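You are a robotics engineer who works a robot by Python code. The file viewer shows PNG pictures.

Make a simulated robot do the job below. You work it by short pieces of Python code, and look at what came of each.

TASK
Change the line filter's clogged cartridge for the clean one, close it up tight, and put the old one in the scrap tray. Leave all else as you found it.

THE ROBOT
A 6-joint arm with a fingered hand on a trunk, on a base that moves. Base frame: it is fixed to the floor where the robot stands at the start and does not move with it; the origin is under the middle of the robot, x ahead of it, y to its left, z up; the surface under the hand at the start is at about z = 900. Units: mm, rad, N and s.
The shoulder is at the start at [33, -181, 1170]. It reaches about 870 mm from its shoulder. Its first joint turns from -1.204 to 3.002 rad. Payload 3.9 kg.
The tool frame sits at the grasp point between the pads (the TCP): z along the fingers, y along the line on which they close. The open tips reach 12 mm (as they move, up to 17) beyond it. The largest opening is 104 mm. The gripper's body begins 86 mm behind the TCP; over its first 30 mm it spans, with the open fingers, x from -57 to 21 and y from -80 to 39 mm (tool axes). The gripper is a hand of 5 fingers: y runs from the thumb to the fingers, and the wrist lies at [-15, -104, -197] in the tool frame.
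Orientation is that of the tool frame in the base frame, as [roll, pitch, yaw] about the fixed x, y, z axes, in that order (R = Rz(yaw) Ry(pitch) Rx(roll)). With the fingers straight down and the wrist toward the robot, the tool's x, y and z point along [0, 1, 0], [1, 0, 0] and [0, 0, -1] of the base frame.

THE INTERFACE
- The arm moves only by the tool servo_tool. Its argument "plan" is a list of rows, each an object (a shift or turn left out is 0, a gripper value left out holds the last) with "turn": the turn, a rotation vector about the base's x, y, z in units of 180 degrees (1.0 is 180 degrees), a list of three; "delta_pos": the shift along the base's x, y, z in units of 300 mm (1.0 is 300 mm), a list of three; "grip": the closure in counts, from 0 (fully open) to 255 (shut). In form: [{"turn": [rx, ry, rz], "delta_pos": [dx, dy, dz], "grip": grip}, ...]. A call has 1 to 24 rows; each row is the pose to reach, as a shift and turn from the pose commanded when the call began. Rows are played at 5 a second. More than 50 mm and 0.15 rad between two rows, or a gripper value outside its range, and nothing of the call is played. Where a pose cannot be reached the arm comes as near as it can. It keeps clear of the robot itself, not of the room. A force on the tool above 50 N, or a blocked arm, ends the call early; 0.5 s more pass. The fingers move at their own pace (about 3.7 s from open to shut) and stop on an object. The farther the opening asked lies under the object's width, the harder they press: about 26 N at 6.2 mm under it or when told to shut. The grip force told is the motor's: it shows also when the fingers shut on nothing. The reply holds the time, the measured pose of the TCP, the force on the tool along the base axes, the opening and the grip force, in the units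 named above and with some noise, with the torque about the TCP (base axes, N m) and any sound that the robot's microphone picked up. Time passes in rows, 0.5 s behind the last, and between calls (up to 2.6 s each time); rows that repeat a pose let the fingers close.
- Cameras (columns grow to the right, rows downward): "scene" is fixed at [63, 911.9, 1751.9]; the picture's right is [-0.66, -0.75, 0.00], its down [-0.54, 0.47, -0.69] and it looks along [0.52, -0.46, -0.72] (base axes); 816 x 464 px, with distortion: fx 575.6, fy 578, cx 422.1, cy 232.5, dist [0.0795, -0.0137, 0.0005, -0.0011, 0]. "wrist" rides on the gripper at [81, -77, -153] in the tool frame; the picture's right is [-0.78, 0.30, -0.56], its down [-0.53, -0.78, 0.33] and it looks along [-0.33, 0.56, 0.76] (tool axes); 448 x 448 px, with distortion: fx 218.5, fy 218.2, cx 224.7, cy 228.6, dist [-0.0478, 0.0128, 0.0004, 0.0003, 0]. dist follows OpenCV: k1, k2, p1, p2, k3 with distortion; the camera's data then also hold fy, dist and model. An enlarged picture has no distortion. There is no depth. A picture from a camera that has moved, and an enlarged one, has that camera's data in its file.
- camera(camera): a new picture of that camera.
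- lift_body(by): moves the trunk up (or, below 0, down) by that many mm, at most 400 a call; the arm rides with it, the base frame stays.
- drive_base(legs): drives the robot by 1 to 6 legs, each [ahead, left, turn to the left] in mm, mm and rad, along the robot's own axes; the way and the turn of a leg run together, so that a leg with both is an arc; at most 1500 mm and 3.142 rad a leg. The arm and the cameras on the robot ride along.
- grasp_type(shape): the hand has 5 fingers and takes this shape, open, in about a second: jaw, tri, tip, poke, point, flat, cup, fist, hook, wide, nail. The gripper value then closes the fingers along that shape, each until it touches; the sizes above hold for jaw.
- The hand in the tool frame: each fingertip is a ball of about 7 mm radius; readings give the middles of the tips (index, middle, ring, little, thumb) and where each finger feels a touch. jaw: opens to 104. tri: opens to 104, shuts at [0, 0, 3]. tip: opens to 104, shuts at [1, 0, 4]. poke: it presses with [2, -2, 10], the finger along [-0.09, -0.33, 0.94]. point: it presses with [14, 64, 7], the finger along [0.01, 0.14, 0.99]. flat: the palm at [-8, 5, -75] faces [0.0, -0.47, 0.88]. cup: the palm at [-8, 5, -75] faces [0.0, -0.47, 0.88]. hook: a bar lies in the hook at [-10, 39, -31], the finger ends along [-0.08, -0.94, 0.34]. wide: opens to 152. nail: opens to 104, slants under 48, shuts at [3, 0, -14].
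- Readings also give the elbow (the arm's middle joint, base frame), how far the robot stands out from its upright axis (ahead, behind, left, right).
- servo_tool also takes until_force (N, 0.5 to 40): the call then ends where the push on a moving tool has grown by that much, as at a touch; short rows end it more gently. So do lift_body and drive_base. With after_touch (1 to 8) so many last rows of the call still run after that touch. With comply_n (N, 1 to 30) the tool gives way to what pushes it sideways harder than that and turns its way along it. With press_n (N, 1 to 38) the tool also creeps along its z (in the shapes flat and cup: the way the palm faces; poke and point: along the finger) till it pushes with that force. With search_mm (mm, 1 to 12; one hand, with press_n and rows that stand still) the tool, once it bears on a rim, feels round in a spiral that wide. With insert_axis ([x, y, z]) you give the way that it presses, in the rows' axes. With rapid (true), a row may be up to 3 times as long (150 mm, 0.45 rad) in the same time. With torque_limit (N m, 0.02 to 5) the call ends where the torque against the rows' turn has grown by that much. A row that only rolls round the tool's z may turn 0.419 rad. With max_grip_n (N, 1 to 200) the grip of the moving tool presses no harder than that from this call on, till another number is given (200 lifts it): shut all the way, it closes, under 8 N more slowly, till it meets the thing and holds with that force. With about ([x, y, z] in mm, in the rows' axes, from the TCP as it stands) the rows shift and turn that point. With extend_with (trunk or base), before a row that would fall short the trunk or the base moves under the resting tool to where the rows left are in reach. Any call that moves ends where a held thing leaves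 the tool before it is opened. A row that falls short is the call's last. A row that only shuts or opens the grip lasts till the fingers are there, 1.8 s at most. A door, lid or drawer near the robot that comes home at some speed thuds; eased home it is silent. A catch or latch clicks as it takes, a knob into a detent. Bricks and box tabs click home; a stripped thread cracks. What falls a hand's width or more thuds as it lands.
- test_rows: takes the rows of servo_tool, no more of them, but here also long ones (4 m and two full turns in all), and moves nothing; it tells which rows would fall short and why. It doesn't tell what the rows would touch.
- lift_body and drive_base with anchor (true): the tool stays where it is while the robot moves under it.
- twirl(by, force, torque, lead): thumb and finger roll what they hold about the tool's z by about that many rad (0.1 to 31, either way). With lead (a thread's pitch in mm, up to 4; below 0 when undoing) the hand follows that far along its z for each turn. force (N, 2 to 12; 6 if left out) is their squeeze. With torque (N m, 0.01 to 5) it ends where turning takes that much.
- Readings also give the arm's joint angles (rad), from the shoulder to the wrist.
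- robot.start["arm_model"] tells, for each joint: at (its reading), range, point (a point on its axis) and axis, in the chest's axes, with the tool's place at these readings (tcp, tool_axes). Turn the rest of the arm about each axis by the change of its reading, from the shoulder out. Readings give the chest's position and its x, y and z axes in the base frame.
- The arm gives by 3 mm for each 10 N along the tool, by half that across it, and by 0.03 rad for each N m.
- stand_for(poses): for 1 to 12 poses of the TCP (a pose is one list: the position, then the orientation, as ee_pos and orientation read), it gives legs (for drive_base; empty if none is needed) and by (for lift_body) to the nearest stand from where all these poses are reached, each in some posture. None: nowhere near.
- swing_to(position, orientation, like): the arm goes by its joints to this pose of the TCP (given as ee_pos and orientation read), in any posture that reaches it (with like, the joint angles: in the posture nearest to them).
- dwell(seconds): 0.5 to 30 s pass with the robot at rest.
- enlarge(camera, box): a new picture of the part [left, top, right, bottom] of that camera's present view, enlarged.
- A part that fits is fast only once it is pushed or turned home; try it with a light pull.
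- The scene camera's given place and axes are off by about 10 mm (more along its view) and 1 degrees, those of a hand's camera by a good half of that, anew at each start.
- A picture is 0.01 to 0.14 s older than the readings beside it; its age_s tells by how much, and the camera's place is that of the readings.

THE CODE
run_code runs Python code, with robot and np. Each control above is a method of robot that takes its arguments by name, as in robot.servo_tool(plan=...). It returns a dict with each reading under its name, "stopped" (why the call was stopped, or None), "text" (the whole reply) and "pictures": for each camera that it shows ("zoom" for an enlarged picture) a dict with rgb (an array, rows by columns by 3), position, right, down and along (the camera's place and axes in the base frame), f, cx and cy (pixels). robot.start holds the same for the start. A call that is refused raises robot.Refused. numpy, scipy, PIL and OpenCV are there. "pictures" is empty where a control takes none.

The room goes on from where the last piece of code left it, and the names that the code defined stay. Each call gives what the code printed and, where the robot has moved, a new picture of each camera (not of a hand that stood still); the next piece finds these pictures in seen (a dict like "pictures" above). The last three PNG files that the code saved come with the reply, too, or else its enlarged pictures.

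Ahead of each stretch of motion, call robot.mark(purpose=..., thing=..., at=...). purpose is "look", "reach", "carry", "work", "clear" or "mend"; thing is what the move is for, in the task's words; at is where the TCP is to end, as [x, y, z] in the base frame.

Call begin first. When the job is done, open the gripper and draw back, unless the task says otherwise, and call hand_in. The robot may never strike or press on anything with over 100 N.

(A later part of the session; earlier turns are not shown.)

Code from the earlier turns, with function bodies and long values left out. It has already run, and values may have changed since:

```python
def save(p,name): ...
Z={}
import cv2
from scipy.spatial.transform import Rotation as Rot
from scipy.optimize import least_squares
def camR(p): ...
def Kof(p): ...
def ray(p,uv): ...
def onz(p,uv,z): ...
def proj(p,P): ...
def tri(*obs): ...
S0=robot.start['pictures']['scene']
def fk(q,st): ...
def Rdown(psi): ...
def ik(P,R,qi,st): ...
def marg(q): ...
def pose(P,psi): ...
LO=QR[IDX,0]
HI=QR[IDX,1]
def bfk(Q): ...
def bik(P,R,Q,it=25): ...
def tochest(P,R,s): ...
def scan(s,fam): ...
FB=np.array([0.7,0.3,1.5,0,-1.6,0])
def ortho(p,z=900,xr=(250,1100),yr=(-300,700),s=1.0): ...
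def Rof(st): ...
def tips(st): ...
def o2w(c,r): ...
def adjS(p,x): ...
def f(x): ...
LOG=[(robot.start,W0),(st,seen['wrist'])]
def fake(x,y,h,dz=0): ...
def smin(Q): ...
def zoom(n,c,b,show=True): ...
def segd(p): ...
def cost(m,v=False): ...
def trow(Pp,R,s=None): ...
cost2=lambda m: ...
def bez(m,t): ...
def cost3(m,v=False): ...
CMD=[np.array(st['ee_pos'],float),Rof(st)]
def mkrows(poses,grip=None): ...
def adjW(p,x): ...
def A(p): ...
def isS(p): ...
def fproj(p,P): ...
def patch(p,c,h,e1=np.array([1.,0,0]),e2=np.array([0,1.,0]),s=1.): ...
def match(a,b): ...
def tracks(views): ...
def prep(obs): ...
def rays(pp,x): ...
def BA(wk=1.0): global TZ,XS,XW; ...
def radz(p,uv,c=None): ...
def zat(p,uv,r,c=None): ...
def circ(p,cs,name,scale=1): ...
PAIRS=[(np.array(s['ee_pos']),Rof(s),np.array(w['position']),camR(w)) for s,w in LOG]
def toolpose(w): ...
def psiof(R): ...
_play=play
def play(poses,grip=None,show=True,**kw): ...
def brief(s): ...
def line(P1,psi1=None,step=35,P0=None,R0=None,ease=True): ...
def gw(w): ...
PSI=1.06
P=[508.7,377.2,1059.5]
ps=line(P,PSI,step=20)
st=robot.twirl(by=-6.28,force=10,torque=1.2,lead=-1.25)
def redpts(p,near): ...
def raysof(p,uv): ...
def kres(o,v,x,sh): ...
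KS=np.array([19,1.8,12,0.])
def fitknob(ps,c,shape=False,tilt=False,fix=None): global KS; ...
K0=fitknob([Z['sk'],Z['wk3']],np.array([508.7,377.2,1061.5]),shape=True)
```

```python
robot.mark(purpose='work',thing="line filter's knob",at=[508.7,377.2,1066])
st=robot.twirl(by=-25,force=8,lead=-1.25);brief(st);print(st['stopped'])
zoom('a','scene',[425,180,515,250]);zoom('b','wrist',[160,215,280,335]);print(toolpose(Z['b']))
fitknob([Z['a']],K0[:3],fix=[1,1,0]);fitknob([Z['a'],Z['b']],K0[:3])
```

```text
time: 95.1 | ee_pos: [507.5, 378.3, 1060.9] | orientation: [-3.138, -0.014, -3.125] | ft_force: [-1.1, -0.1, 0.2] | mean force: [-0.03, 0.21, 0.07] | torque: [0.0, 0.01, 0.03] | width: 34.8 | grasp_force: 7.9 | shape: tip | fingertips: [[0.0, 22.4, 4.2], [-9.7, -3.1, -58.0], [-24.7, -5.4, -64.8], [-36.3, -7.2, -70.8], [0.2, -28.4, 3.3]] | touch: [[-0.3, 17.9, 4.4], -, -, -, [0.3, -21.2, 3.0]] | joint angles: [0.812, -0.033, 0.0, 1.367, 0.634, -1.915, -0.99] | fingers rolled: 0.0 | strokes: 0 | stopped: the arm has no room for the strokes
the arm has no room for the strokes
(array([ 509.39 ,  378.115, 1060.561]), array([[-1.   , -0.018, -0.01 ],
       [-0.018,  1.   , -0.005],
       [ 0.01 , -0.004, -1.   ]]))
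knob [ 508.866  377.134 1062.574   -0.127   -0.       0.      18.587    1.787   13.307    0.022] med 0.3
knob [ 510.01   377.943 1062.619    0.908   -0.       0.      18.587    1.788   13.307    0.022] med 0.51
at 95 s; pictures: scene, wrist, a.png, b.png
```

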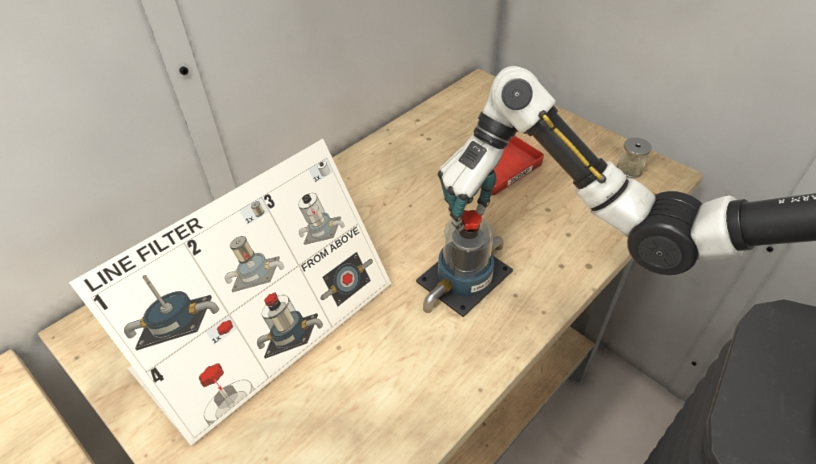

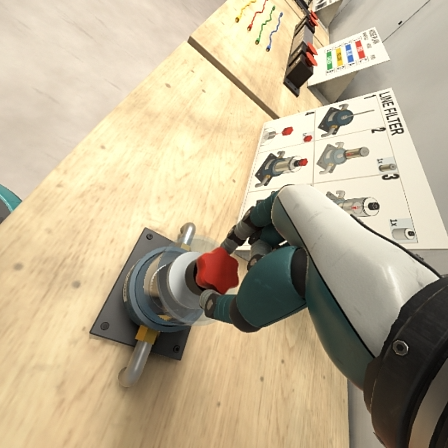

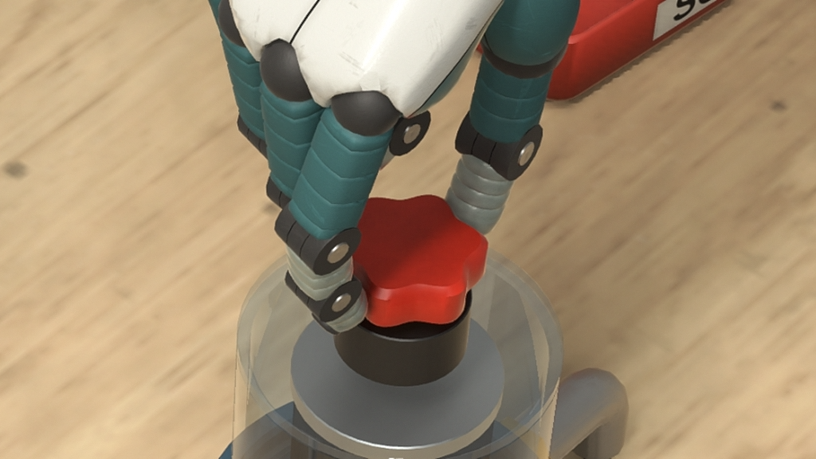

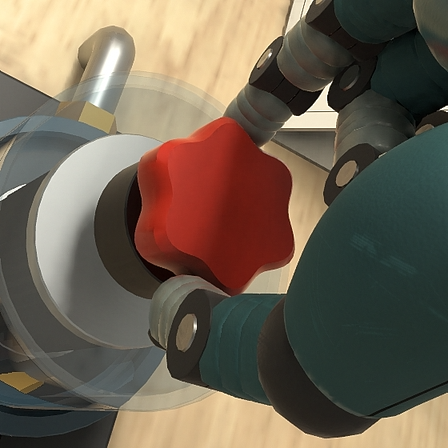

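```python
CMD[:]=[np.array([508.7,377.2,1061.]),Rdown(1.584)]
for a in (np.linspace(1.62,2.2,13),np.linspace(1.5,0.35,24)):
    t=robot.test_rows(plan=mkrows([([508.7,377.2,1063],Rdown(p)) for p in a]))['text'].split('\n')[0];print(a,t[:260])
PS=np.arange(-2,2.6,0.1);RS=np.array([Rdown(p) for p in PS])
for (x,y,h) in [(-72,334.5,0.276),(-90,380,0.276),(-90,410,0.276),(-72,334.5,0.45),(-100,380,0.4),(-120,420,0.4)]:
    Pc,Rc=tochest(np.tile([508.7,377.2,1063],(len(PS),1)),RS,fake(x,y,h));Q,e=bik(Pc,Rc,np.tile(FB,(len(PS),1)))
    ok=(e<.003)&(np.minimum(Q-LO,HI-Q).min(1)>0)&(Q[:,1]>-0.2-0.45*(Q[:,0]-0.52));print(x,y,h,PS[ok].round(1))
```

```text
[1.62  1.668 1.717 1.765 1.813 1.862 1.91  1.958 2.007 2.055 2.103 2.152 2.2  ] would fall short: row 9, 10, 11, 12, 13 (row 9: joint 5 at its end (1 is at the shoulder); short by 2.0 mm and 0.087 rad; another posture of the arm reaches the last pose; with extend_with the robot looks for a place from which the rows are in reach)
[1.5  1.45 1.4  1.35 1.3  1.25 1.2  1.15 1.1  1.05 1.   0.95 0.9  0.85 0.8  0.75 0.7  0.65 0.6  0.55 0.5  0.45 0.4  0.35] would fall short: row 21, 22, 23, 24 (row 21: the arm would meet the robot's body; short by 0.0 mm and 0.052 rad; the last pose is in reach with the trunk moved by -150.0 mm; with extend_with the robot looks for a place from which the rows are in reach)
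-72 334.5 0.276 [-1.5  0.6  0.7  0.8  0.9  1.   1.1  1.2  1.3  1.4  1.5  1.6  1.7  1.8  1.9  2.5]
-90 380 0.276 [-2.  -1.5 -1.4 -1.3 -1.2  0.2  0.3  0.4  0.5  0.6  0.7  0.8  0.9  1.   1.1  1.2  1.3  1.4  1.5  1.6  1.7  1.8  1.9  2.4]
-90 410 0.276 [-1.5 -1.4 -1.3 -1.2 -1.1 -1.  -0.1  0.   0.1  0.2  0.3  0.4  0.5  0.6  0.7  0.8  0.9  1.   1.1  1.2  1.3  1.4  1.5  1.6  1.7  1.8]
-72 334.5 0.45 [-1.2 -1.1 -1.  -0.9  0.   0.1  0.2  0.3  0.4  0.5  0.6  0.7  0.8  0.9  1.   1.1  1.2  1.3  1.4  1.5  1.6  1.7  1.8]
-100 380 0.4 [-1.4 -1.3 -1.2 -1.1 -1.  -0.9 -0.8 -0.7 -0.6 -0.5 -0.4 -0.3 -0.2 -0.1  0.   0.1  0.2  0.3  0.4  0.5  0.6  0.7  0.8  0.9  1.   1.1  1.2  1.3  1.4  1.5  1.6
  1.7  1.8  1.9]
-120 420 0.4 [-1.4 -1.3 -1.2 -1.1 -1.  -0.9 -0.8 -0.7 -0.6 -0.5 -0.4 -0.3 -0.2 -0.1  0.   0.1  0.2  0.3  0.4  0.5  0.6  0.7  0.8  0.9  1.   1.1  1.2  1.3  1.4  1.5  1.6
  1.7  1.8  1.9]
at 95 s; pictures: scene, wrist
```

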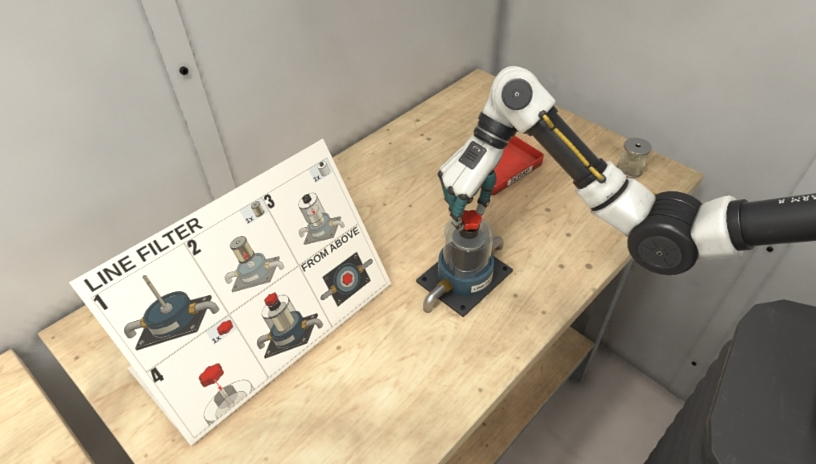

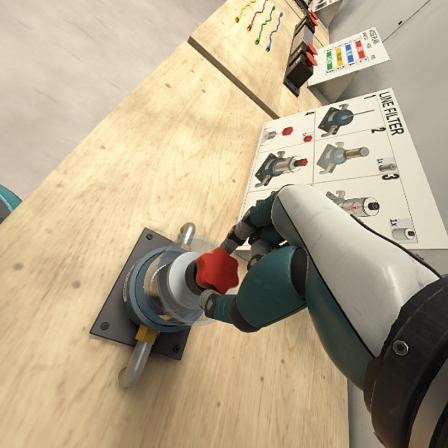

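```python
def bodym(Q): return Q[:,1]-np.where(Q[:,0]>0,-0.22-0.45*(Q[:,0]-0.52),0.0)
good=[]
for x in [-60,-75,-90,-105]:
  for y in [335,360,385,410,435,460]:
    for h in [0.15,0.2,0.25,0.3,0.35,0.4,0.45,.5]:
        Pc,Rc=tochest(np.tile([508.7,377.2,1066],(len(PS),1)),RS,fake(x,y,h));Q,e=bik(Pc,Rc,np.tile(FB,(len(PS),1)))
        ok=(e<.003)&(np.minimum(Q-LO,HI-Q).min(1)>0.02)&(bodym(Q)>0.02);i=j=30
        while i>0 and ok[i-1]:i-=1
        while j<len(PS)-1 and ok[j+1]:j+=1
        if PS[j]-PS[i]>2.25:good.append((x,y,h,round(PS[i],1),round(PS[j],1)))
cands=[g+(pn,) for g in good for pn in [-1.0,-0.6,-0.2,0.2,0.6,0.8,1.0,1.2,1.4]]
SS=[fake(*c[:3]) for c in cands];ps=np.array([c[5] for c in cands])
way=[([509,377,1000],0.3),([509,377,1165],0.3),([675,105,1020],-0.1),([675,105,955],-0.1),([675,105,1000],-0.1),([478,-125,1000],None),([478,-125,950],None),([478,-125,985],None),([490,100,1080],None),([509,377,1130],0.5)]
Q=np.tile(FB,(len(cands),1));M=np.full(len(cands),9.);SM=M.copy()
for (a,pa),(b,pb) in zip(way[:-1],way[1:]):
    for t in np.linspace(0,1,7):
        Pw=np.array(a)*(1-t)+np.array(b)*t;psi=(ps if pa is None else ps*0+pa)*(1-t)+(ps if pb is None else ps*0+pb)*t
        pr=[tochest(Pw,Rdown(p),s) for p,s in zip(psi,SS)]
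        Q,e=bik(np.array([x[0] for x in pr]),np.array([x[1] for x in pr]),Q,12)
        m=np.minimum(Q-LO,HI-Q).min(1);m[e>.003]=-9;M=np.minimum(M,m);SM=np.minimum(SM,smin(Q))
o=np.argsort(-np.minimum(M,SM*1.5));print(len(good))
for i in o[:14]:print([float(v) for v in cands[i]],M[i].round(3),SM[i].round(3))
```

```text
91
[-105.0, 335.0, 0.4, -1.4, 2.0, 1.0] 0.19 0.09
[-90.0, 385.0, 0.35, -1.3, 1.8, 0.8] 0.126 0.056
[-75.0, 435.0, 0.3, -1.3, 1.6, -1.0] 0.071 0.092
[-90.0, 410.0, 0.35, -1.3, 1.7, -1.0] 0.056 0.082
[-105.0, 385.0, 0.4, -1.3, 1.8, -1.0] 0.041 0.057
[-90.0, 385.0, 0.35, -1.3, 1.8, -1.0] 0.038 0.123
[-90.0, 360.0, 0.4, -1.3, 1.8, 1.0] 0.127 0.023
[-105.0, 360.0, 0.4, -1.3, 1.9, -1.0] 0.027 0.096
[-60.0, 460.0, 0.3, -1.3, 1.6, -1.0] 0.023 0.076
[-105.0, 335.0, 0.4, -1.4, 2.0, -1.0] 0.021 0.124
[-90.0, 335.0, 0.45, -1.2, 1.8, 1.2] -0.93 0.003
[-105.0, 460.0, 0.4, -1.3, 1.8, -1.0] -9.0 0.0
[-105.0, 460.0, 0.4, -1.3, 1.8, -0.6] -9.0 0.0
[-105.0, 460.0, 0.4, -1.3, 1.8, -0.2] -9.0 0.0
at 95 s; pictures: none, as the robot has not moved
```

```python
robot.mark(purpose='work',thing="line filter's knob",at=[508.7,377.2,1061])
st=robot.servo_tool(plan=[{'grip':gw(58)}]);brief(st)
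st=robot.drive_base(legs=[[-23,19,0.114]],anchor=True);print(st['text'])
w=robot.camera(camera='wrist')['pictures']['wrist'];CMD[:]=toolpose(w);print(CMD,psiof(CMD[1]))
for a in (np.linspace(1.62,2.2,13),np.linspace(1.5,-1.6,24)):
    t=robot.test_rows(plan=mkrows([([508.7,377.2,1063],Rdown(p)) for p in a]))['text'].split('\n')[0];print(a,t[:260])
```

```text
time: 96.6 | ee_pos: [507.7, 378.2, 1061.1] | orientation: [-3.138, -0.014, -3.126] | ft_force: [0.3, 0.6, 0.1] | mean force: [-0.32, 0.07, -0.03] | torque: [-0.02, 0.05, -0.02] | width: 58.5 | grasp_force: 0.0 | shape: tip | fingertips: [[-0.1, 35.3, 3.9], [-8.7, -4.1, -46.3], [-24.7, -7.9, -55.1], [-36.6, -8.7, -62.3], [0.2, -37.5, 3.0]] | joint angles: [0.812, -0.033, 0.0, 1.367, 0.634, -1.915, -0.99] | joints allow a turn about the tool's z of: [0.873, -0.175]
time: 98.1
ee_pos: [507.2, 378.2, 1060.8]
orientation: [-3.135, -0.013, -3.121]
ft_force: [0.2, -0.6, 0.1]
torque: [-0.01, -0.02, 0.0]
width: 58.5
grasp_force: 0.1
shape: tip
fingertips: [[-0.1, 35.3, 3.9], [-8.7, -4.1, -46.3], [-24.7, -7.9, -55.1], [-37.0, -8.7, -61.7], [0.2, -37.5, 3.0]]
joint angles: [0.808, 0.157, 0.0, 1.356, 0.768, -1.874, -0.953]
elbow: [235.0, 229.0, 1146.9]
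trunk travel left (down, up): [-452.0, 5.0]
robot x, y, heading: [-102.5, 349.7, 0.385]
stands out: [643.0, 302.0, 284.0, 352.0]
chest position: [-126.6, 332.4, 1347.9]
chest axes: [[0.9264, 0.3766, -0.0016], [-0.3766, 0.9264, 0.0019], [0.0022, -0.0011, 1.0]]
[array([ 508.277,  377.417, 1060.349]), array([[-1.   , -0.02 , -0.013],
       [-0.02 ,  1.   , -0.008],
       [ 0.013, -0.007, -1.   ]])] 1.5911309746244275
[1.62  1.668 1.717 1.765 1.813 1.862 1.91  1.958 2.007 2.055 2.103 2.152 2.2  ] would fall short: row 11, 12, 13 (row 11: joint 5 at its end (1 is at the shoulder); short by 3.0 mm and 0.07 rad; another posture of the arm reaches the last pose; with extend_with the robot looks for a place from which the rows are in reach)
[ 1.5    1.365  1.23   1.096  0.961  0.826  0.691  0.557  0.422  0.287  0.152  0.017 -0.117 -0.252 -0.387 -0.522 -0.657 -0.791 -0.926 -1.061 -1.196 -1.33
 -1.465 -1.6  ] would fall short: row 16, 17, 18, 19, 20, 21, 22, 23, 24 (row 16: the arm would meet the robot's body; short by 0.0 mm and 0.105 rad; no clear posture reaches the last pose from here; it does with the base 0.0 mm ahead and 100.0 to the left; it does with the t
at 98 s; pictures: scene, wrist
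```

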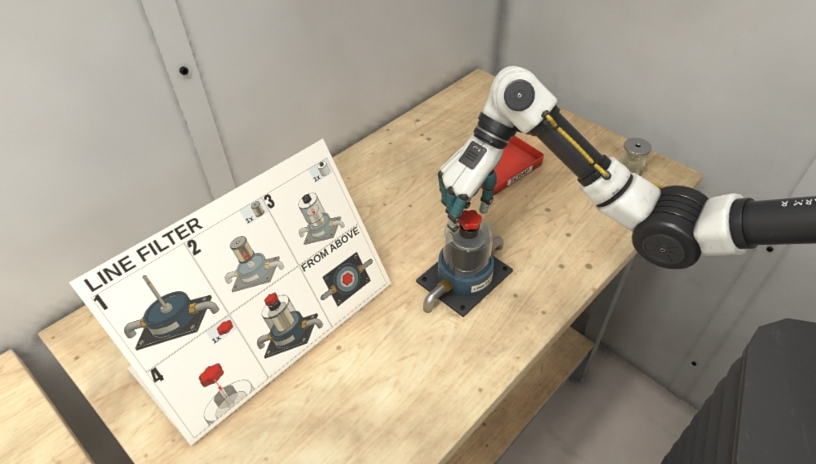

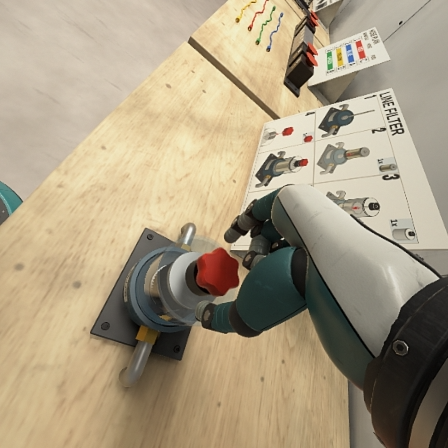

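```python
KC=np.array([508.8,377.1]);PA,PB=-0.244,1.85;PITCH=1.3
def arc(p0,p1,z0,z1,c=None,step=0.2):
    c=KC if c is None else c
    n=int(np.ceil(abs(p1-p0)/step));t=np.arange(1,n+1)/n;t=0.5*t+0.5*(0.5-0.5*np.cos(np.pi*t))
    return [(np.r_[c,z0+(z1-z0)*u],Rdown(p0+(p1-p0)*u)) for u in t]
def short(s):
    print('t',s['time'],'p',np.array(s['ee_pos']),'tilt',Rof(s)[:2,2],'psi %.3f'%psiof(Rof(s)),'F',np.array(s.get('mean force',s['ft_force'])),'T',s['torque'],'w',s['width'],'g',s['grasp_force'],s['fingertips'][0],s['fingertips'][4],s['stopped'],[l for l in s['text'].split('\n') if 'sound' in l or 'hear' in l or 'short' in l])
CMD[:]=[np.array([508.3,377.4,1061.]),Rdown(1.588)]
robot.mark(purpose='work',thing="line filter's knob",at=[508.8,377.1,1062])
zk=1060.6
play(line(np.r_[KC,zk],0.397,ease=False),grip=gw(50),show=False);short(st)
ps=[tuple(CMD)]+arc(0.397,PB,zk,zk+0.3+1.2);ps+=[ps[-1]]
play(ps,grip=gw(28),max_grip_n=12,show=False);short(st);zk+=0.3
zoom('a','scene',[425,180,515,250]);zoom('b','wrist',[160,215,280,335]);print(toolpose(Z['b']))
fitknob([Z['a']],K0[:3],fix=[1,1,0]);
```

```text
t 100.7 p [ 508.2  378.  1059.5] tilt [-0.01  0.01] psi 0.395 F [-0.2 -0.4  0.2] T [0.01, 0.0, -0.02] w 50.4 g 0.0 [-0.4, 32.0, 4.0] [0.1, -32.7, 2.9] None []
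t 103.7 p [ 504.6  376.9 1061.4] tilt [-0.012 -0.014] psi 1.849 F [-5.   0.4 -0.8] T [0.02, 0.02, -0.03] w 35.2 g 11.7 [1.2, 23.2, 4.6] [1.6, -27.1, 3.6] None []
(array([ 507.497,  378.245, 1060.154]), array([[-0.961, -0.275, -0.012],
       [-0.275,  0.962, -0.011],
       [ 0.015, -0.008, -1.   ]]))
knob [ 508.866  377.134 1062.854    0.246   -0.      -0.      18.587    1.787   13.307    0.021] med 0.35
at 104 s; pictures: scene, wrist, a.png, b.png
```

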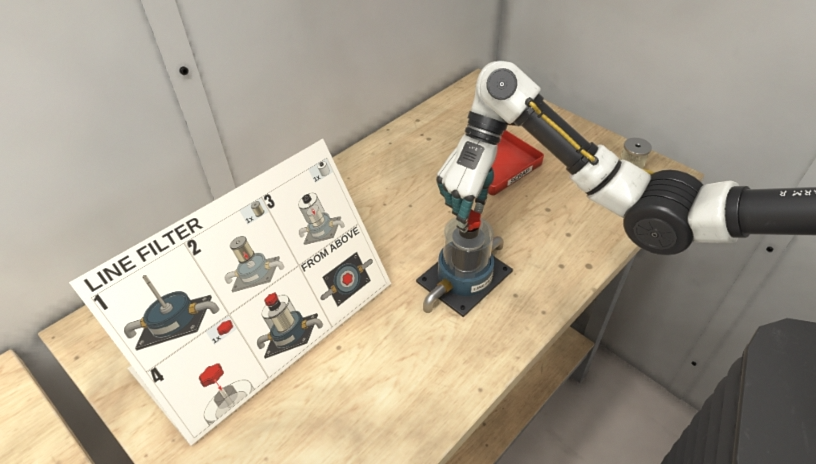

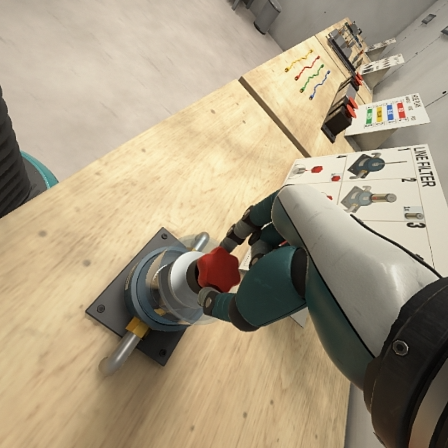

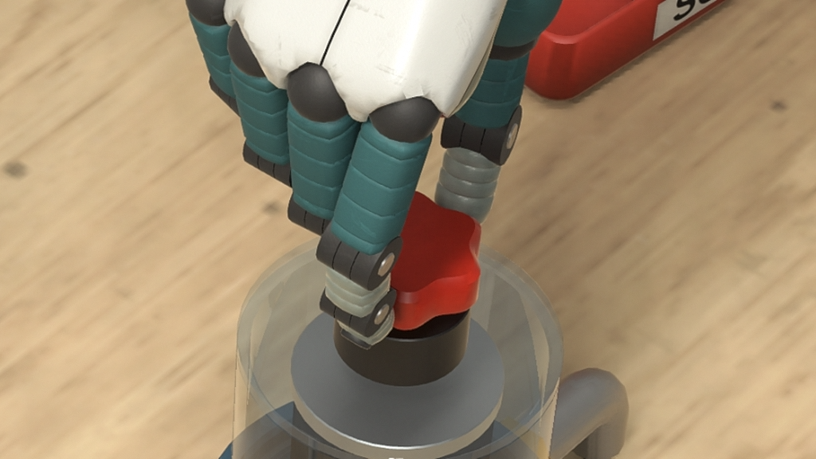

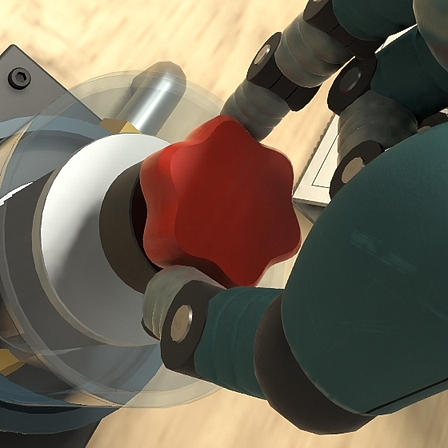

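```python
def intool(w,Pw):
    p,R=toolpose(w);return R.T@(np.array(Pw)-p)
for w,z in [(Z['wk3'],1061.8),(Z['kg'],1061.8),(Z['b'],1062.9)]:
    k=fitknob([w],np.r_[K0[:2],z],fix=[0,0,1]);print(intool(w,k[:3]))
for p_,R_,pw,Rw in PAIRS: print(R_.T@(pw-p_),Rot.from_matrix((PAIRS[0][1].T@PAIRS[0][3]).T@(R_.T@Rw)).as_rotvec())
print(Rof(st).T@(Z['b']['position']-np.array(st['ee_pos'])),fk(np.array(st['joint angles']),st)[0]);print(st['text'])
```

```text
knob [ 509.331  377.234 1061.8      0.607   -0.      -0.      18.586    1.788   13.307    0.022] med 0.21
[ -3.134   2.663 101.988]
knob [ 509.118  376.55  1061.8      0.6     -0.      -0.      18.198    1.788   13.307    0.022] med 0.2
[-1.338 -0.398 -3.312]
knob [ 508.749  379.172 1062.9      0.222   -0.      -0.      18.251    1.787   13.307    0.021] med 0.28
[-1.417  0.526 -2.771]
[  82.928  -77.063 -152.684] [0. 0. 0.]
[  82.911  -76.045 -152.464] [-0.004 -0.    -0.003]
[  82.716  -73.593 -153.573] [-0.002  0.004 -0.005]
[  83.065  -76.476 -153.145] [-0.003  0.    -0.003]
[  81.656  -75.96  -152.954] [-0.004  0.001 -0.004]
[  79.479  -75.797 -151.531] [ 502.35   376.154 1062.034]
time: 103.7
ee_pos: [504.6, 376.9, 1061.4]
orientation: [-3.131, -0.015, -2.864]
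ft_force: [-5.0, 0.4, -0.8]
torque: [0.02, 0.02, -0.03]
width: 35.2
grasp_force: 11.7
shape: tip
fingertips: [[1.2, 23.2, 4.6], [-8.4, -1.6, -58.8], [-25.1, -4.5, -65.1], [-36.9, -6.4, -70.2], [1.6, -27.1, 3.6]]
touch: [[-0.1, 19.0, 3.8], -, -, -, [-0.8, -22.4, 3.7]]
joint angles: [0.902, 0.15, 0.0, 1.187, 0.806, -1.97, -1.201]
elbow: [251.7, 237.8, 1169.3]
joints allow a turn about the tool's z of: [3.316, 0.0]
trunk travel left (down, up): [-452.0, 5.0]
robot x, y, heading: [-102.4, 349.6, 0.385]
stands out: [639.0, 302.0, 284.0, 356.0]
chest position: [-126.7, 331.9, 1347.9]
chest axes: [[0.9267, 0.3759, -0.0014], [-0.3759, 0.9267, 0.0021], [0.002, -0.0014, 1.0]]
at 104 s; pictures: none, as the robot has not moved
```

```python
import io,contextlib
def quiet(f,*a,**k):
    with contextlib.redirect_stdout(io.StringIO()): return f(*a,**k)
CA=np.array([508.8,377.1]);CB=np.array([507.5,377.1])
def cen(p): return CA+(CB-CA)*(p-PA)/(PB-PA)
def arc(p0,p1,z0,z1,step=0.2,pull=0):
    n=int(np.ceil(abs(p1-p0)/step));t=np.arange(1,n+1)/n;t=0.5*t+0.5*(0.5-0.5*np.cos(np.pi*t))
    return [(np.r_[cen(p0+(p1-p0)*u),z0+(z1-z0)*u+pull*max(0,(u-.7)/.3)],Rdown(p0+(p1-p0)*u)) for u in t]
turned=4.5+1.42
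def undo():
    global zk,turned
    play([tuple(CMD)]+arc(PB,PA,CMD[0][2],zk,step=.24),grip=gw(49),show=False);short(st)
    if st['stopped']:return None
    ps=[tuple(CMD)]+arc(PA,PB,zk,zk+PITCH/3,pull=2.5);ps+=[ps[-1]]
    play(ps,grip=gw(28),show=False);short(st);zk+=PITCH/3;turned+=PB-PA
    zoom('a','scene',[425,180,515,250]);zoom('b','wrist',[160,215,280,335])
    k=quiet(fitknob,[Z['a']],K0[:3],fix=[1,1,0]);print('  turns %.2f'%(turned/2/np.pi),'knob',k[2:4],'tool',toolpose(Z['b'])[0]);return k
for i in range(2):
    k=undo()
    if k is None or st['stopped'] or st['mean force'][2]>-1.0:break
```

```text
t 107.3 p [ 507.1  376.7 1059.9] tilt [-0.002  0.013] psi -0.247 F [-0.6 -0.3 -0.2] T [0.0, 0.01, -0.03] w 49.2 g 0.1 [1.0, 32.4, 4.3] [0.1, -33.7, 2.4] None []
t 110.7 p [ 506.4  376.4 1061.4] tilt [-0.011 -0.006] psi 1.853 F [-3.6 -2.1 -2.5] T [-0.05, -0.05, 0.0] w 34.8 g 12.1 [1.1, 23.2, 4.0] [0.3, -26.4, 2.3] None []
  turns 1.28 knob [1063.28     0.231] tool [ 506.439  377.835 1060.241]
Traceback (most recent call last):
  File "code37", line 21, in <module>
    if k is None or st['stopped'] or st['mean force'][2]>-1.0:break
                                     ~~^^^^^^^^^^^^^^
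KeyError: 'mean force'
at 111 s; pictures: scene, wrist, a.png, b.png
```

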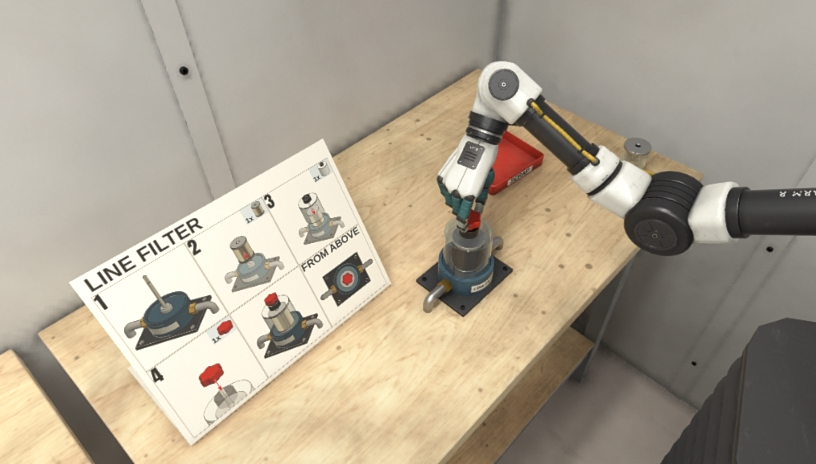

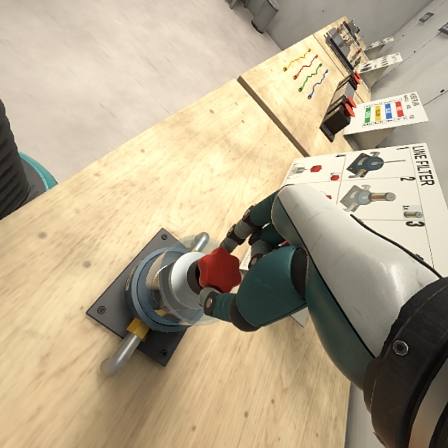

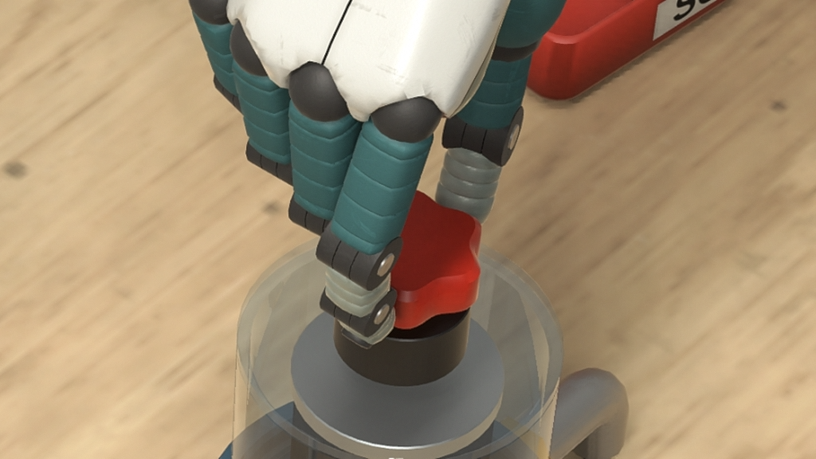

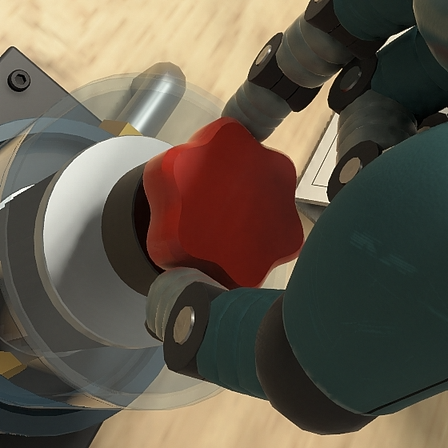

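```python
def Fof(s): return np.array(s.get('mean force',s['ft_force']))
CB=np.array([507.0,376.7]);zl=k[2]
for i in range(8):
    k=undo()
    if k is None or st['stopped'] or Fof(st)[2]>-1.2 or abs(k[2]-zl-0.43)>0.3:break
    zl=k[2]
```

```text
t 114.3 p [ 507.4  377.7 1061.1] tilt [0.001 0.014] psi -0.241 F [-0.6  0.1  0.3] T [0.0, -0.03, 0.0] w 49.2 g 0.2 [1.2, 32.3, 4.0] [0.1, -32.9, 2.9] None []
t 117.7 p [ 504.3  376.2 1060.3] tilt [-0.014 -0.011] psi 1.855 F [-1.8 -2.3 -2.6] T [-0.02, 0.04, -0.01] w 33.1 g 12.2 [1.5, 23.0, 4.0] [0.9, -25.2, 2.5] None []
  turns 1.61 knob [1063.695    0.222] tool [ 507.177  377.18  1061.265]
t 121.0 p [ 507.1  378.6 1059.9] tilt [-0.001  0.021] psi -0.246 F [0.6 0.  0. ] T [-0.01, 0.02, 0.02] w 49.2 g 0.0 [-0.1, 32.5, 3.3] [0.1, -33.5, 3.0] None []
t 124.3 p [ 505.2  376.8 1062. ] tilt [-0.013 -0.01 ] psi 1.850 F [-5.1 -1.7 -2.4] T [0.02, 0.03, -0.06] w 32.8 g 12.4 [0.4, 22.5, 3.9] [2.1, -25.7, 3.8] None []
  turns 1.94 knob [1064.144    0.219] tool [ 507.131  377.011 1062.133]
t 128.2 p [ 507.4  377.7 1060.9] tilt [-0.007  0.016] psi -0.240 F [-0.3  0.5 -0.2] T [0.01, 0.0, -0.01] w 49.1 g 0.0 [-0.3, 31.4, 3.8] [0.0, -32.5, 3.6] None []
t 131.6 p [ 505.6  376.6 1062.2] tilt [-0.012 -0.009] psi 1.853 F [-1.3 -1.8 -2.5] T [0.05, 0.03, -0.08] w 34.8 g 11.6 [1.4, 22.5, 3.6] [0.9, -27.4, 3.0] None []
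  turns 2.28 knob [1064.547    0.24 ] tool [ 507.112  377.878 1062.137]
t 134.7 p [ 506.9  377.7 1061.6] tilt [-0.003  0.014] psi -0.251 F [ 0.4 -0.4  0.2] T [0.0, -0.03, -0.05] w 49.0 g 0.2 [1.4, 30.9, 4.9] [-0.2, -32.8, 2.3] None []
t 138.1 p [ 504.8  376.5 1063.7] tilt [-0.009 -0.013] psi 1.856 F [-2.7 -1.9 -1.4] T [0.0, 0.01, -0.05] w 36.5 g 11.8 [0.9, 24.1, 4.5] [2.2, -26.6, 3.0] None []
  turns 2.61 knob [1064.972    0.213] tool [ 507.672  375.65  1063.124]
t 141.1 p [ 506.9  379.2 1062.2] tilt [-0.004  0.017] psi -0.244 F [-0.2  0.4 -0.1] T [0.0, -0.01, -0.03] w 48.7 g 0.0 [-0.3, 30.6, 4.4] [1.7, -32.4, 3.0] None []
t 144.7 p [ 505.   376.3 1063.3] tilt [-0.015 -0.011] psi 1.854 F [-2.2 -1.8 -3.5] T [-0.01, -0.01, -0.06] w 34.4 g 12.4 [1.3, 24.3, 4.0] [0.8, -26.1, 3.0] None []
  turns 2.94 knob [1065.379    0.197] tool [ 506.325  376.641 1063.009]
t 148.2 p [ 507.3  379.2 1063.8] tilt [-0.004  0.02 ] psi -0.244 F [-1.1 -0.7  0.5] T [0.05, 0.01, -0.01] w 49.9 g 0.3 [0.3, 31.1, 4.0] [0.8, -33.8, 2.4] None []
t 151.6 p [ 505.5  376.3 1062.4] tilt [-0.015 -0.012] psi 1.848 F [-3.2 -1.3 -1.6] T [-0.03, 0.02, -0.05] w 35.4 g 12.0 [0.8, 22.8, 4.1] [1.8, -25.6, 3.4] None []
  turns 3.28 knob [1065.805    0.195] tool [ 507.378  375.992 1063.424]
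t 155.5 p [ 507.   378.5 1062.6] tilt [-0.001  0.015] psi -0.243 F [0.4 0.3 0.2] T [0.0, -0.03, -0.03] w 48.4 g 0.1 [0.5, 31.5, 4.1] [0.1, -31.5, 2.8] None []
t 158.9 p [ 504.5  376.2 1064. ] tilt [-0.014 -0.007] psi 1.852 F [-2.3 -2.  -1.6] T [-0.04, 0.03, -0.06] w 35.0 g 12.0 [0.0, 23.4, 4.7] [1.1, -26.2, 2.6] None []
  turns 3.61 knob [1066.209    0.202] tool [ 507.029  376.85  1062.86 ]
t 162.1 p [ 507.1  378.1 1062.6] tilt [-0.002  0.017] psi -0.240 F [0.1 0.2 0.1] T [-0.03, -0.03, 0.02] w 49.0 g 0.0 [0.2, 31.1, 3.2] [0.1, -33.0, 2.9] None []
t 165.6 p [ 504.5  376.3 1064.7] tilt [-0.016 -0.013] psi 1.856 F [-1.  -2.8 -3.3] T [0.02, -0.02, -0.01] w 32.6 g 12.0 [0.1, 23.5, 3.4] [0.8, -26.1, 3.3] None []
  turns 3.94 knob [1066.59     0.118] tool [ 506.689  377.771 1065.628]
at 166 s; pictures: scene, wrist, a.png, b.png
```

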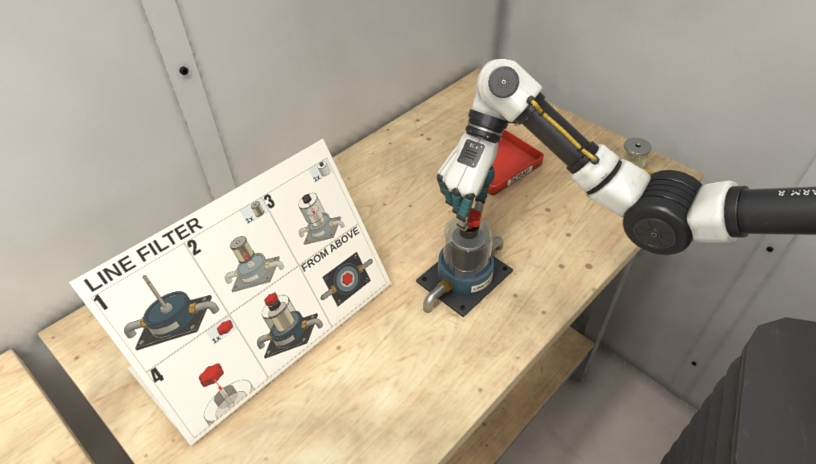

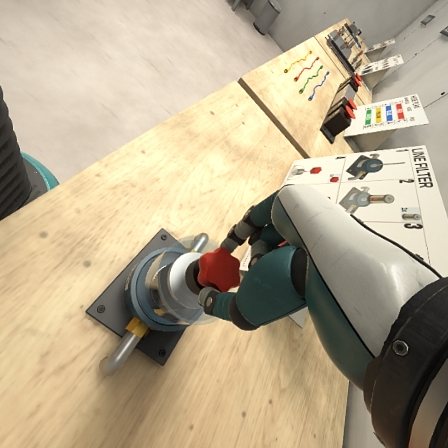

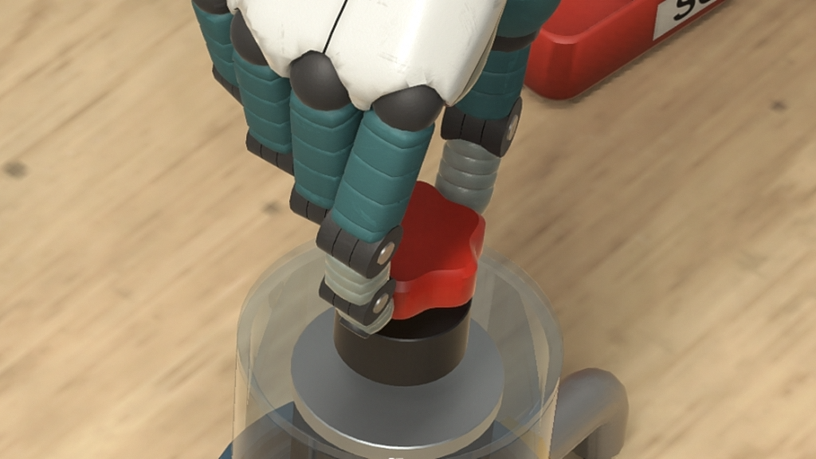

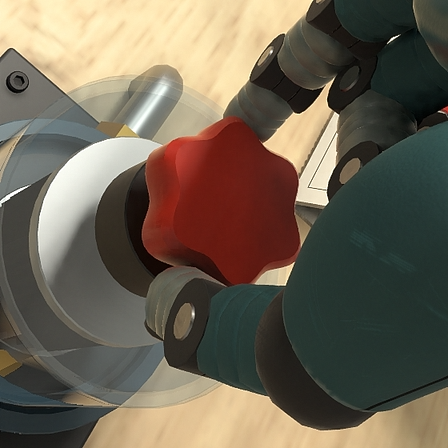

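```python
PITCH=1.25
def valley(phi,near): v=phi+np.pi/6; return v+np.round((near-v)/(np.pi/3))*np.pi/3
def undo(k):
    global zk,turned
    pa=float(np.clip(valley(k[3],-0.244),-0.33,0.1));zk=k[2]-2.3
    play([tuple(CMD)]+arc(psiof(CMD[1]),pa,CMD[0][2],zk,step=.24),grip=gw(49),show=False)
    if st['stopped']:short(st);return None
    ps=[tuple(CMD)]+arc(pa,1.87,zk,zk+PITCH/3,pull=2.5);ps+=[ps[-1]]
    play(ps,grip=gw(27),show=False);short(st);turned+=1.87-pa
    zoom('a','scene',[425,180,515,250]);zoom('b','wrist',[160,215,280,335])
    k=quiet(fitknob,[Z['a']],K0[:3],fix=[1,1,0]);print('  turns %.2f'%(turned/2/np.pi),'knob',k[2:4],'tool',toolpose(Z['b'])[0]);return k
zl=k[2]
for i in range(8):
    k=undo(k)
    if k is None or st['stopped'] or Fof(st)[2]>-1.0 or abs(k[2]-zl-0.42)>0.3:break
    zl=k[2]
```

```text
t 173.6 p [ 505.7  377.7 1067.1] tilt [-0.009 -0.004] psi 1.872 F [-0.9 -2.8 -1.8] T [0.01, -0.01, -0.01] w 35.1 g 12.1 [1.2, 22.4, 3.7] [0.3, -26.1, 3.6] None []
  turns 4.29 knob [1069.545   -1.721] tool [ 506.549  378.594 1067.962]
at 174 s; pictures: scene, wrist, a.png, b.png
```

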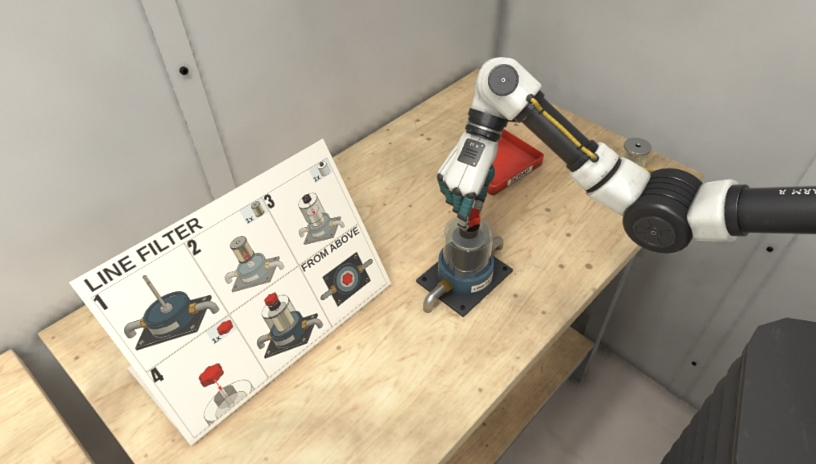

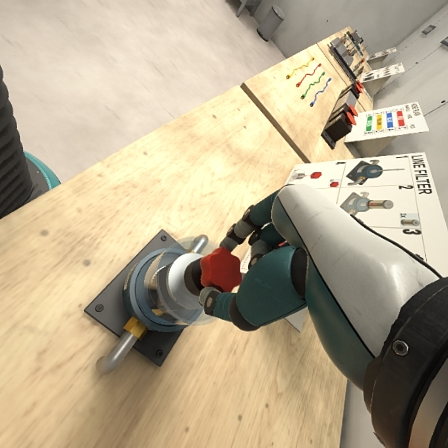

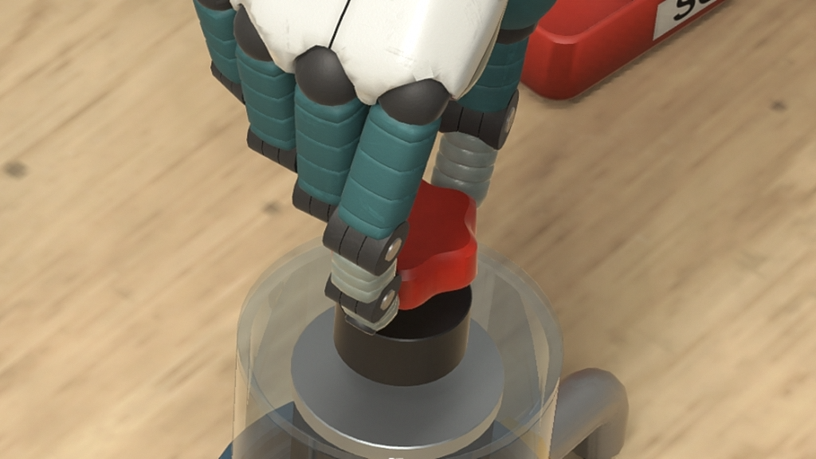

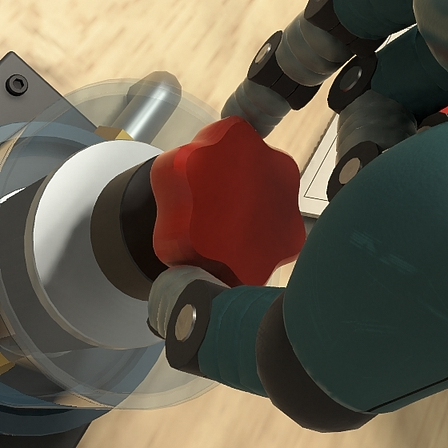

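```python
fitknob([Z['a'],Z['b']],k[:3],tilt=True)
robot.mark(purpose='carry',thing="line filter's knob",at=[415,255,915])
c=CMD[0]+[0,-0.7,0]
ps=line(c+[0,0,14],step=3.5,ease=False)
play(ps,until_force=6,show=False);short(st)
zoom('a','scene',[425,170,515,240]);zoom('b','wrist',[160,215,280,335])
k=fitknob([Z['a'],Z['b']],k[:3]+[0,0,14],tilt=True);print(intool(Z['b'],k[:3]))
```

```text
knob [ 509.122  380.647 1072.397    0.224   -0.067    0.051   18.375    1.788   13.307    0.021] med 0.51
t 174.7 p [ 505.8  377.3 1077.2] tilt [-0.009 -0.005] psi 1.869 F [-0.3 -0.2 -1. ] T [0.0, 0.03, 0.0] w 26.4 g 0.2 [0.2, 19.4, 3.1] [0.3, -20.1, 2.9] stopped in row 4: the held thing left the tool; the commanded pose is now the measured one ['heard: thud']
Traceback (most recent call last):
  File "code40", line 8, in <module>
    k=fitknob([Z['a'],Z['b']],k[:3]+[0,0,14],tilt=True);print(intool(Z['b'],k[:3]))
  File "code30", line 17, in fitknob
    rs=[raysof(p,redpts(p,c)) for p in ps];best=None
                 ~~~~~~^^^^^
  File "code30", line 6, in redpts
    c=max(cs,key=lambda c:cv2.pointPolygonTest(c,(float(uv[0]),float(uv[1])),True));return c[::3,0].astype(float)
ValueError: max() iterable argument is empty
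at 175 s; pictures: scene, wrist, a.png, b.png
```

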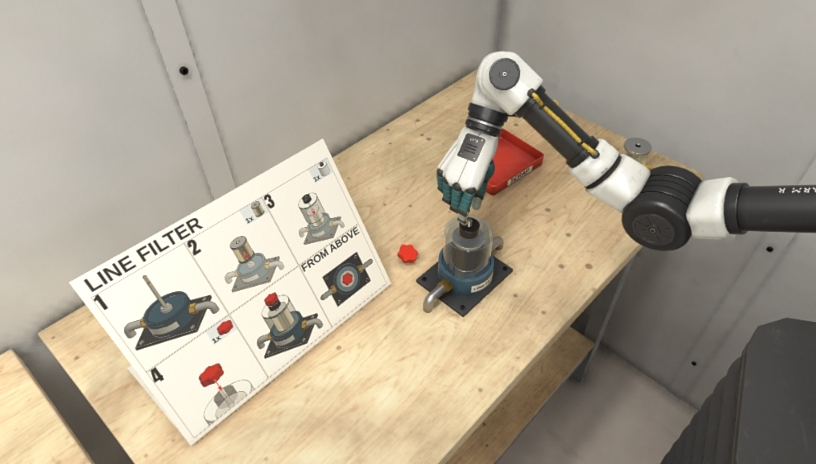

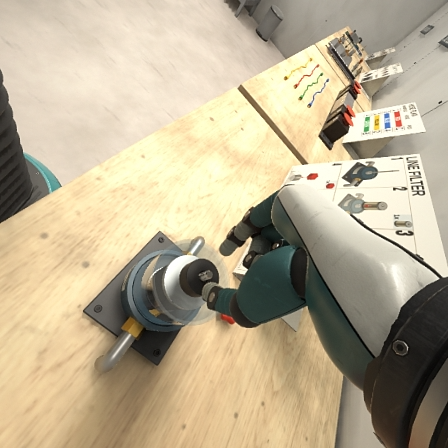

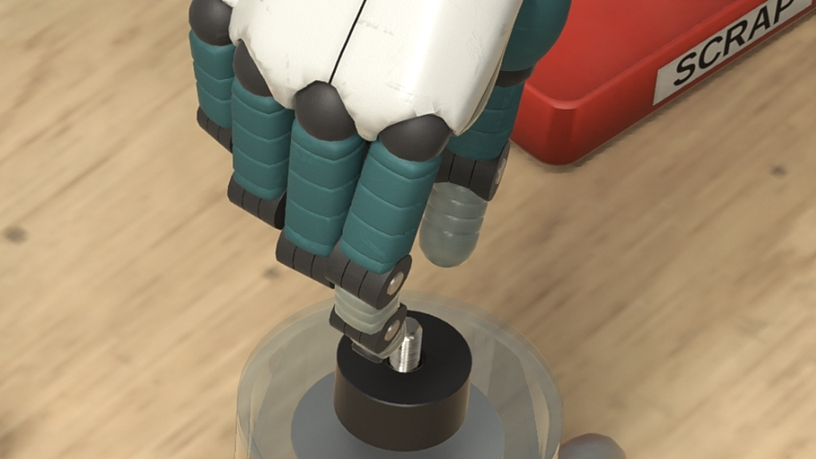

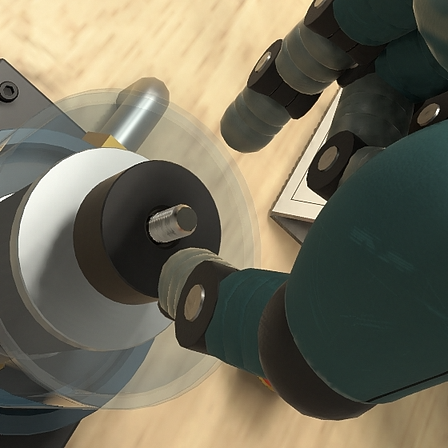

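```python
Z['stud_s']=Z['a'];Z['stud_w']=Z['b']
zoom('kt','scene',[385,235,430,272]);c=onz(A(S0),(407,252),913);print(c)
KT=fitknob([Z['kt']],np.r_[c[:2],913.7],fix=[0,0,1],tilt=True)
KT=fitknob([Z['kt']],np.r_[c[:2],913.7],fix=[0,0,1])
zoom('sw','wrist',[178,252,228,302]);zoom('ss','scene',[450,205,490,240])
print(tri((A(Z['stud_s']),(410,324)),(A(Z['stud_w']),(187,219))))
```

```text
[621.676 425.596 913.   ]
knob [615.213 411.84  913.7    -3.899  -3.6    -5.117  18.587   1.788  13.307   0.022] med 0.13
knob [615.083 411.966 913.7     2.385   0.      0.     18.411   1.788  13.307   0.022] med 0.13
(array([ 508.14 ,  377.334, 1057.946]), [np.float64(0.905183778461204), np.float64(0.9051837784612821)])
at 175 s; pictures: kt.png, sw.png, ss.png
```

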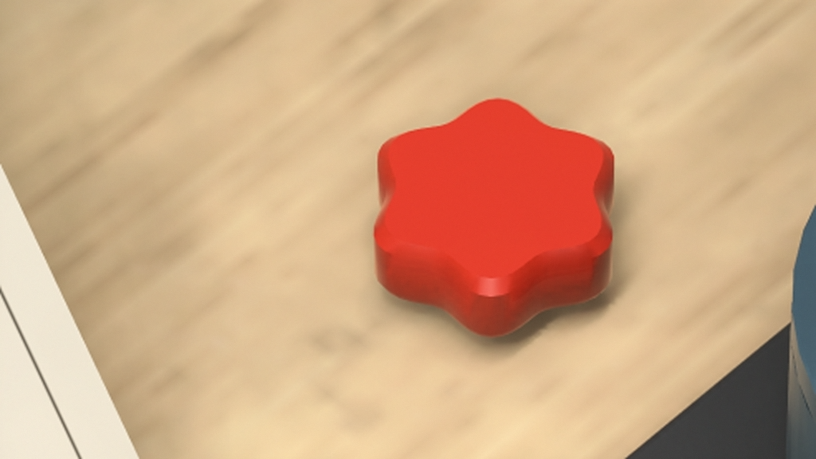

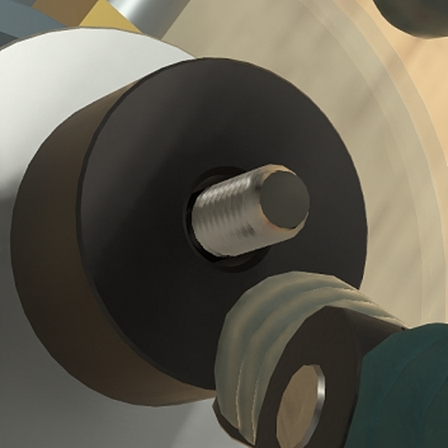

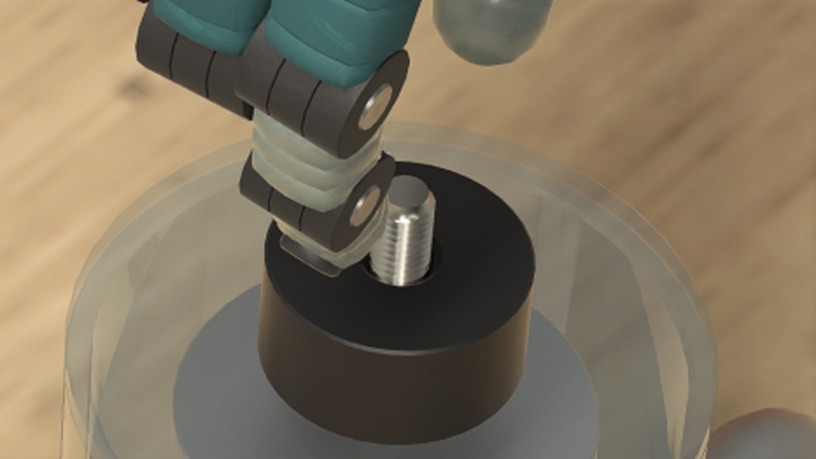

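```python
CMD[:]=[np.array(st['ee_pos'],float),Rof(st)]
print(tri((A(Z['ss']),(408,191)),(A(Z['sw']),(287,200))),toolpose(Z['sw'])[0])
robot.mark(purpose='reach',thing="line filter's bowl",at=[508.7,377.2,1039])
ps=line([508.7,377.2,1088],0.6,ease=False);play(ps,grip=gw(70),show=False);short(st)
st=robot.grasp_type(shape='tri');brief(st)
zoom('a','scene',[425,160,515,250]);zoom('b','wrist',[140,195,280,355]);print(toolpose(Z['b']))
```

```text
(array([ 508.388,  377.558, 1057.572]), [np.float64(0.8618913122127336), np.float64(0.861891312212733)]) [ 507.949  378.065 1076.194]
t 177.8 p [ 508.8  377.4 1086.7] tilt [-0.001  0.006] psi 0.599 F [0.  0.2 0.3] T [0.05, 0.0, -0.01] w 69.1 g 0.1 [0.4, 42.3, 3.7] [0.5, -42.0, 3.0] None []
time: 178.7 | ee_pos: [508.8, 377.6, 1086.5] | orientation: [3.141, -0.004, 2.172] | ft_force: [-0.4, 0.4, 0.2] | torque: [0.0, 0.01, 0.02] | width: 92.6 | grasp_force: 0.1 | shape: tri | fingertips: [[7.7, 58.4, 2.9], [-8.5, 52.0, 4.2], [-25.0, -7.6, -55.8], [-35.9, -7.2, -62.5], [-0.6, -58.8, 1.2]] | joint angles: [0.641, -0.024, 0.0, 1.703, 0.108, -1.705, -0.157]
(array([ 510.888,  377.762, 1086.766]), array([[-0.568,  0.823, -0.001],
       [ 0.823,  0.568,  0.002],
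       [ 0.003,  0.001, -1.   ]]))
at 179 s; pictures: scene, wrist, a.png, b.png
```

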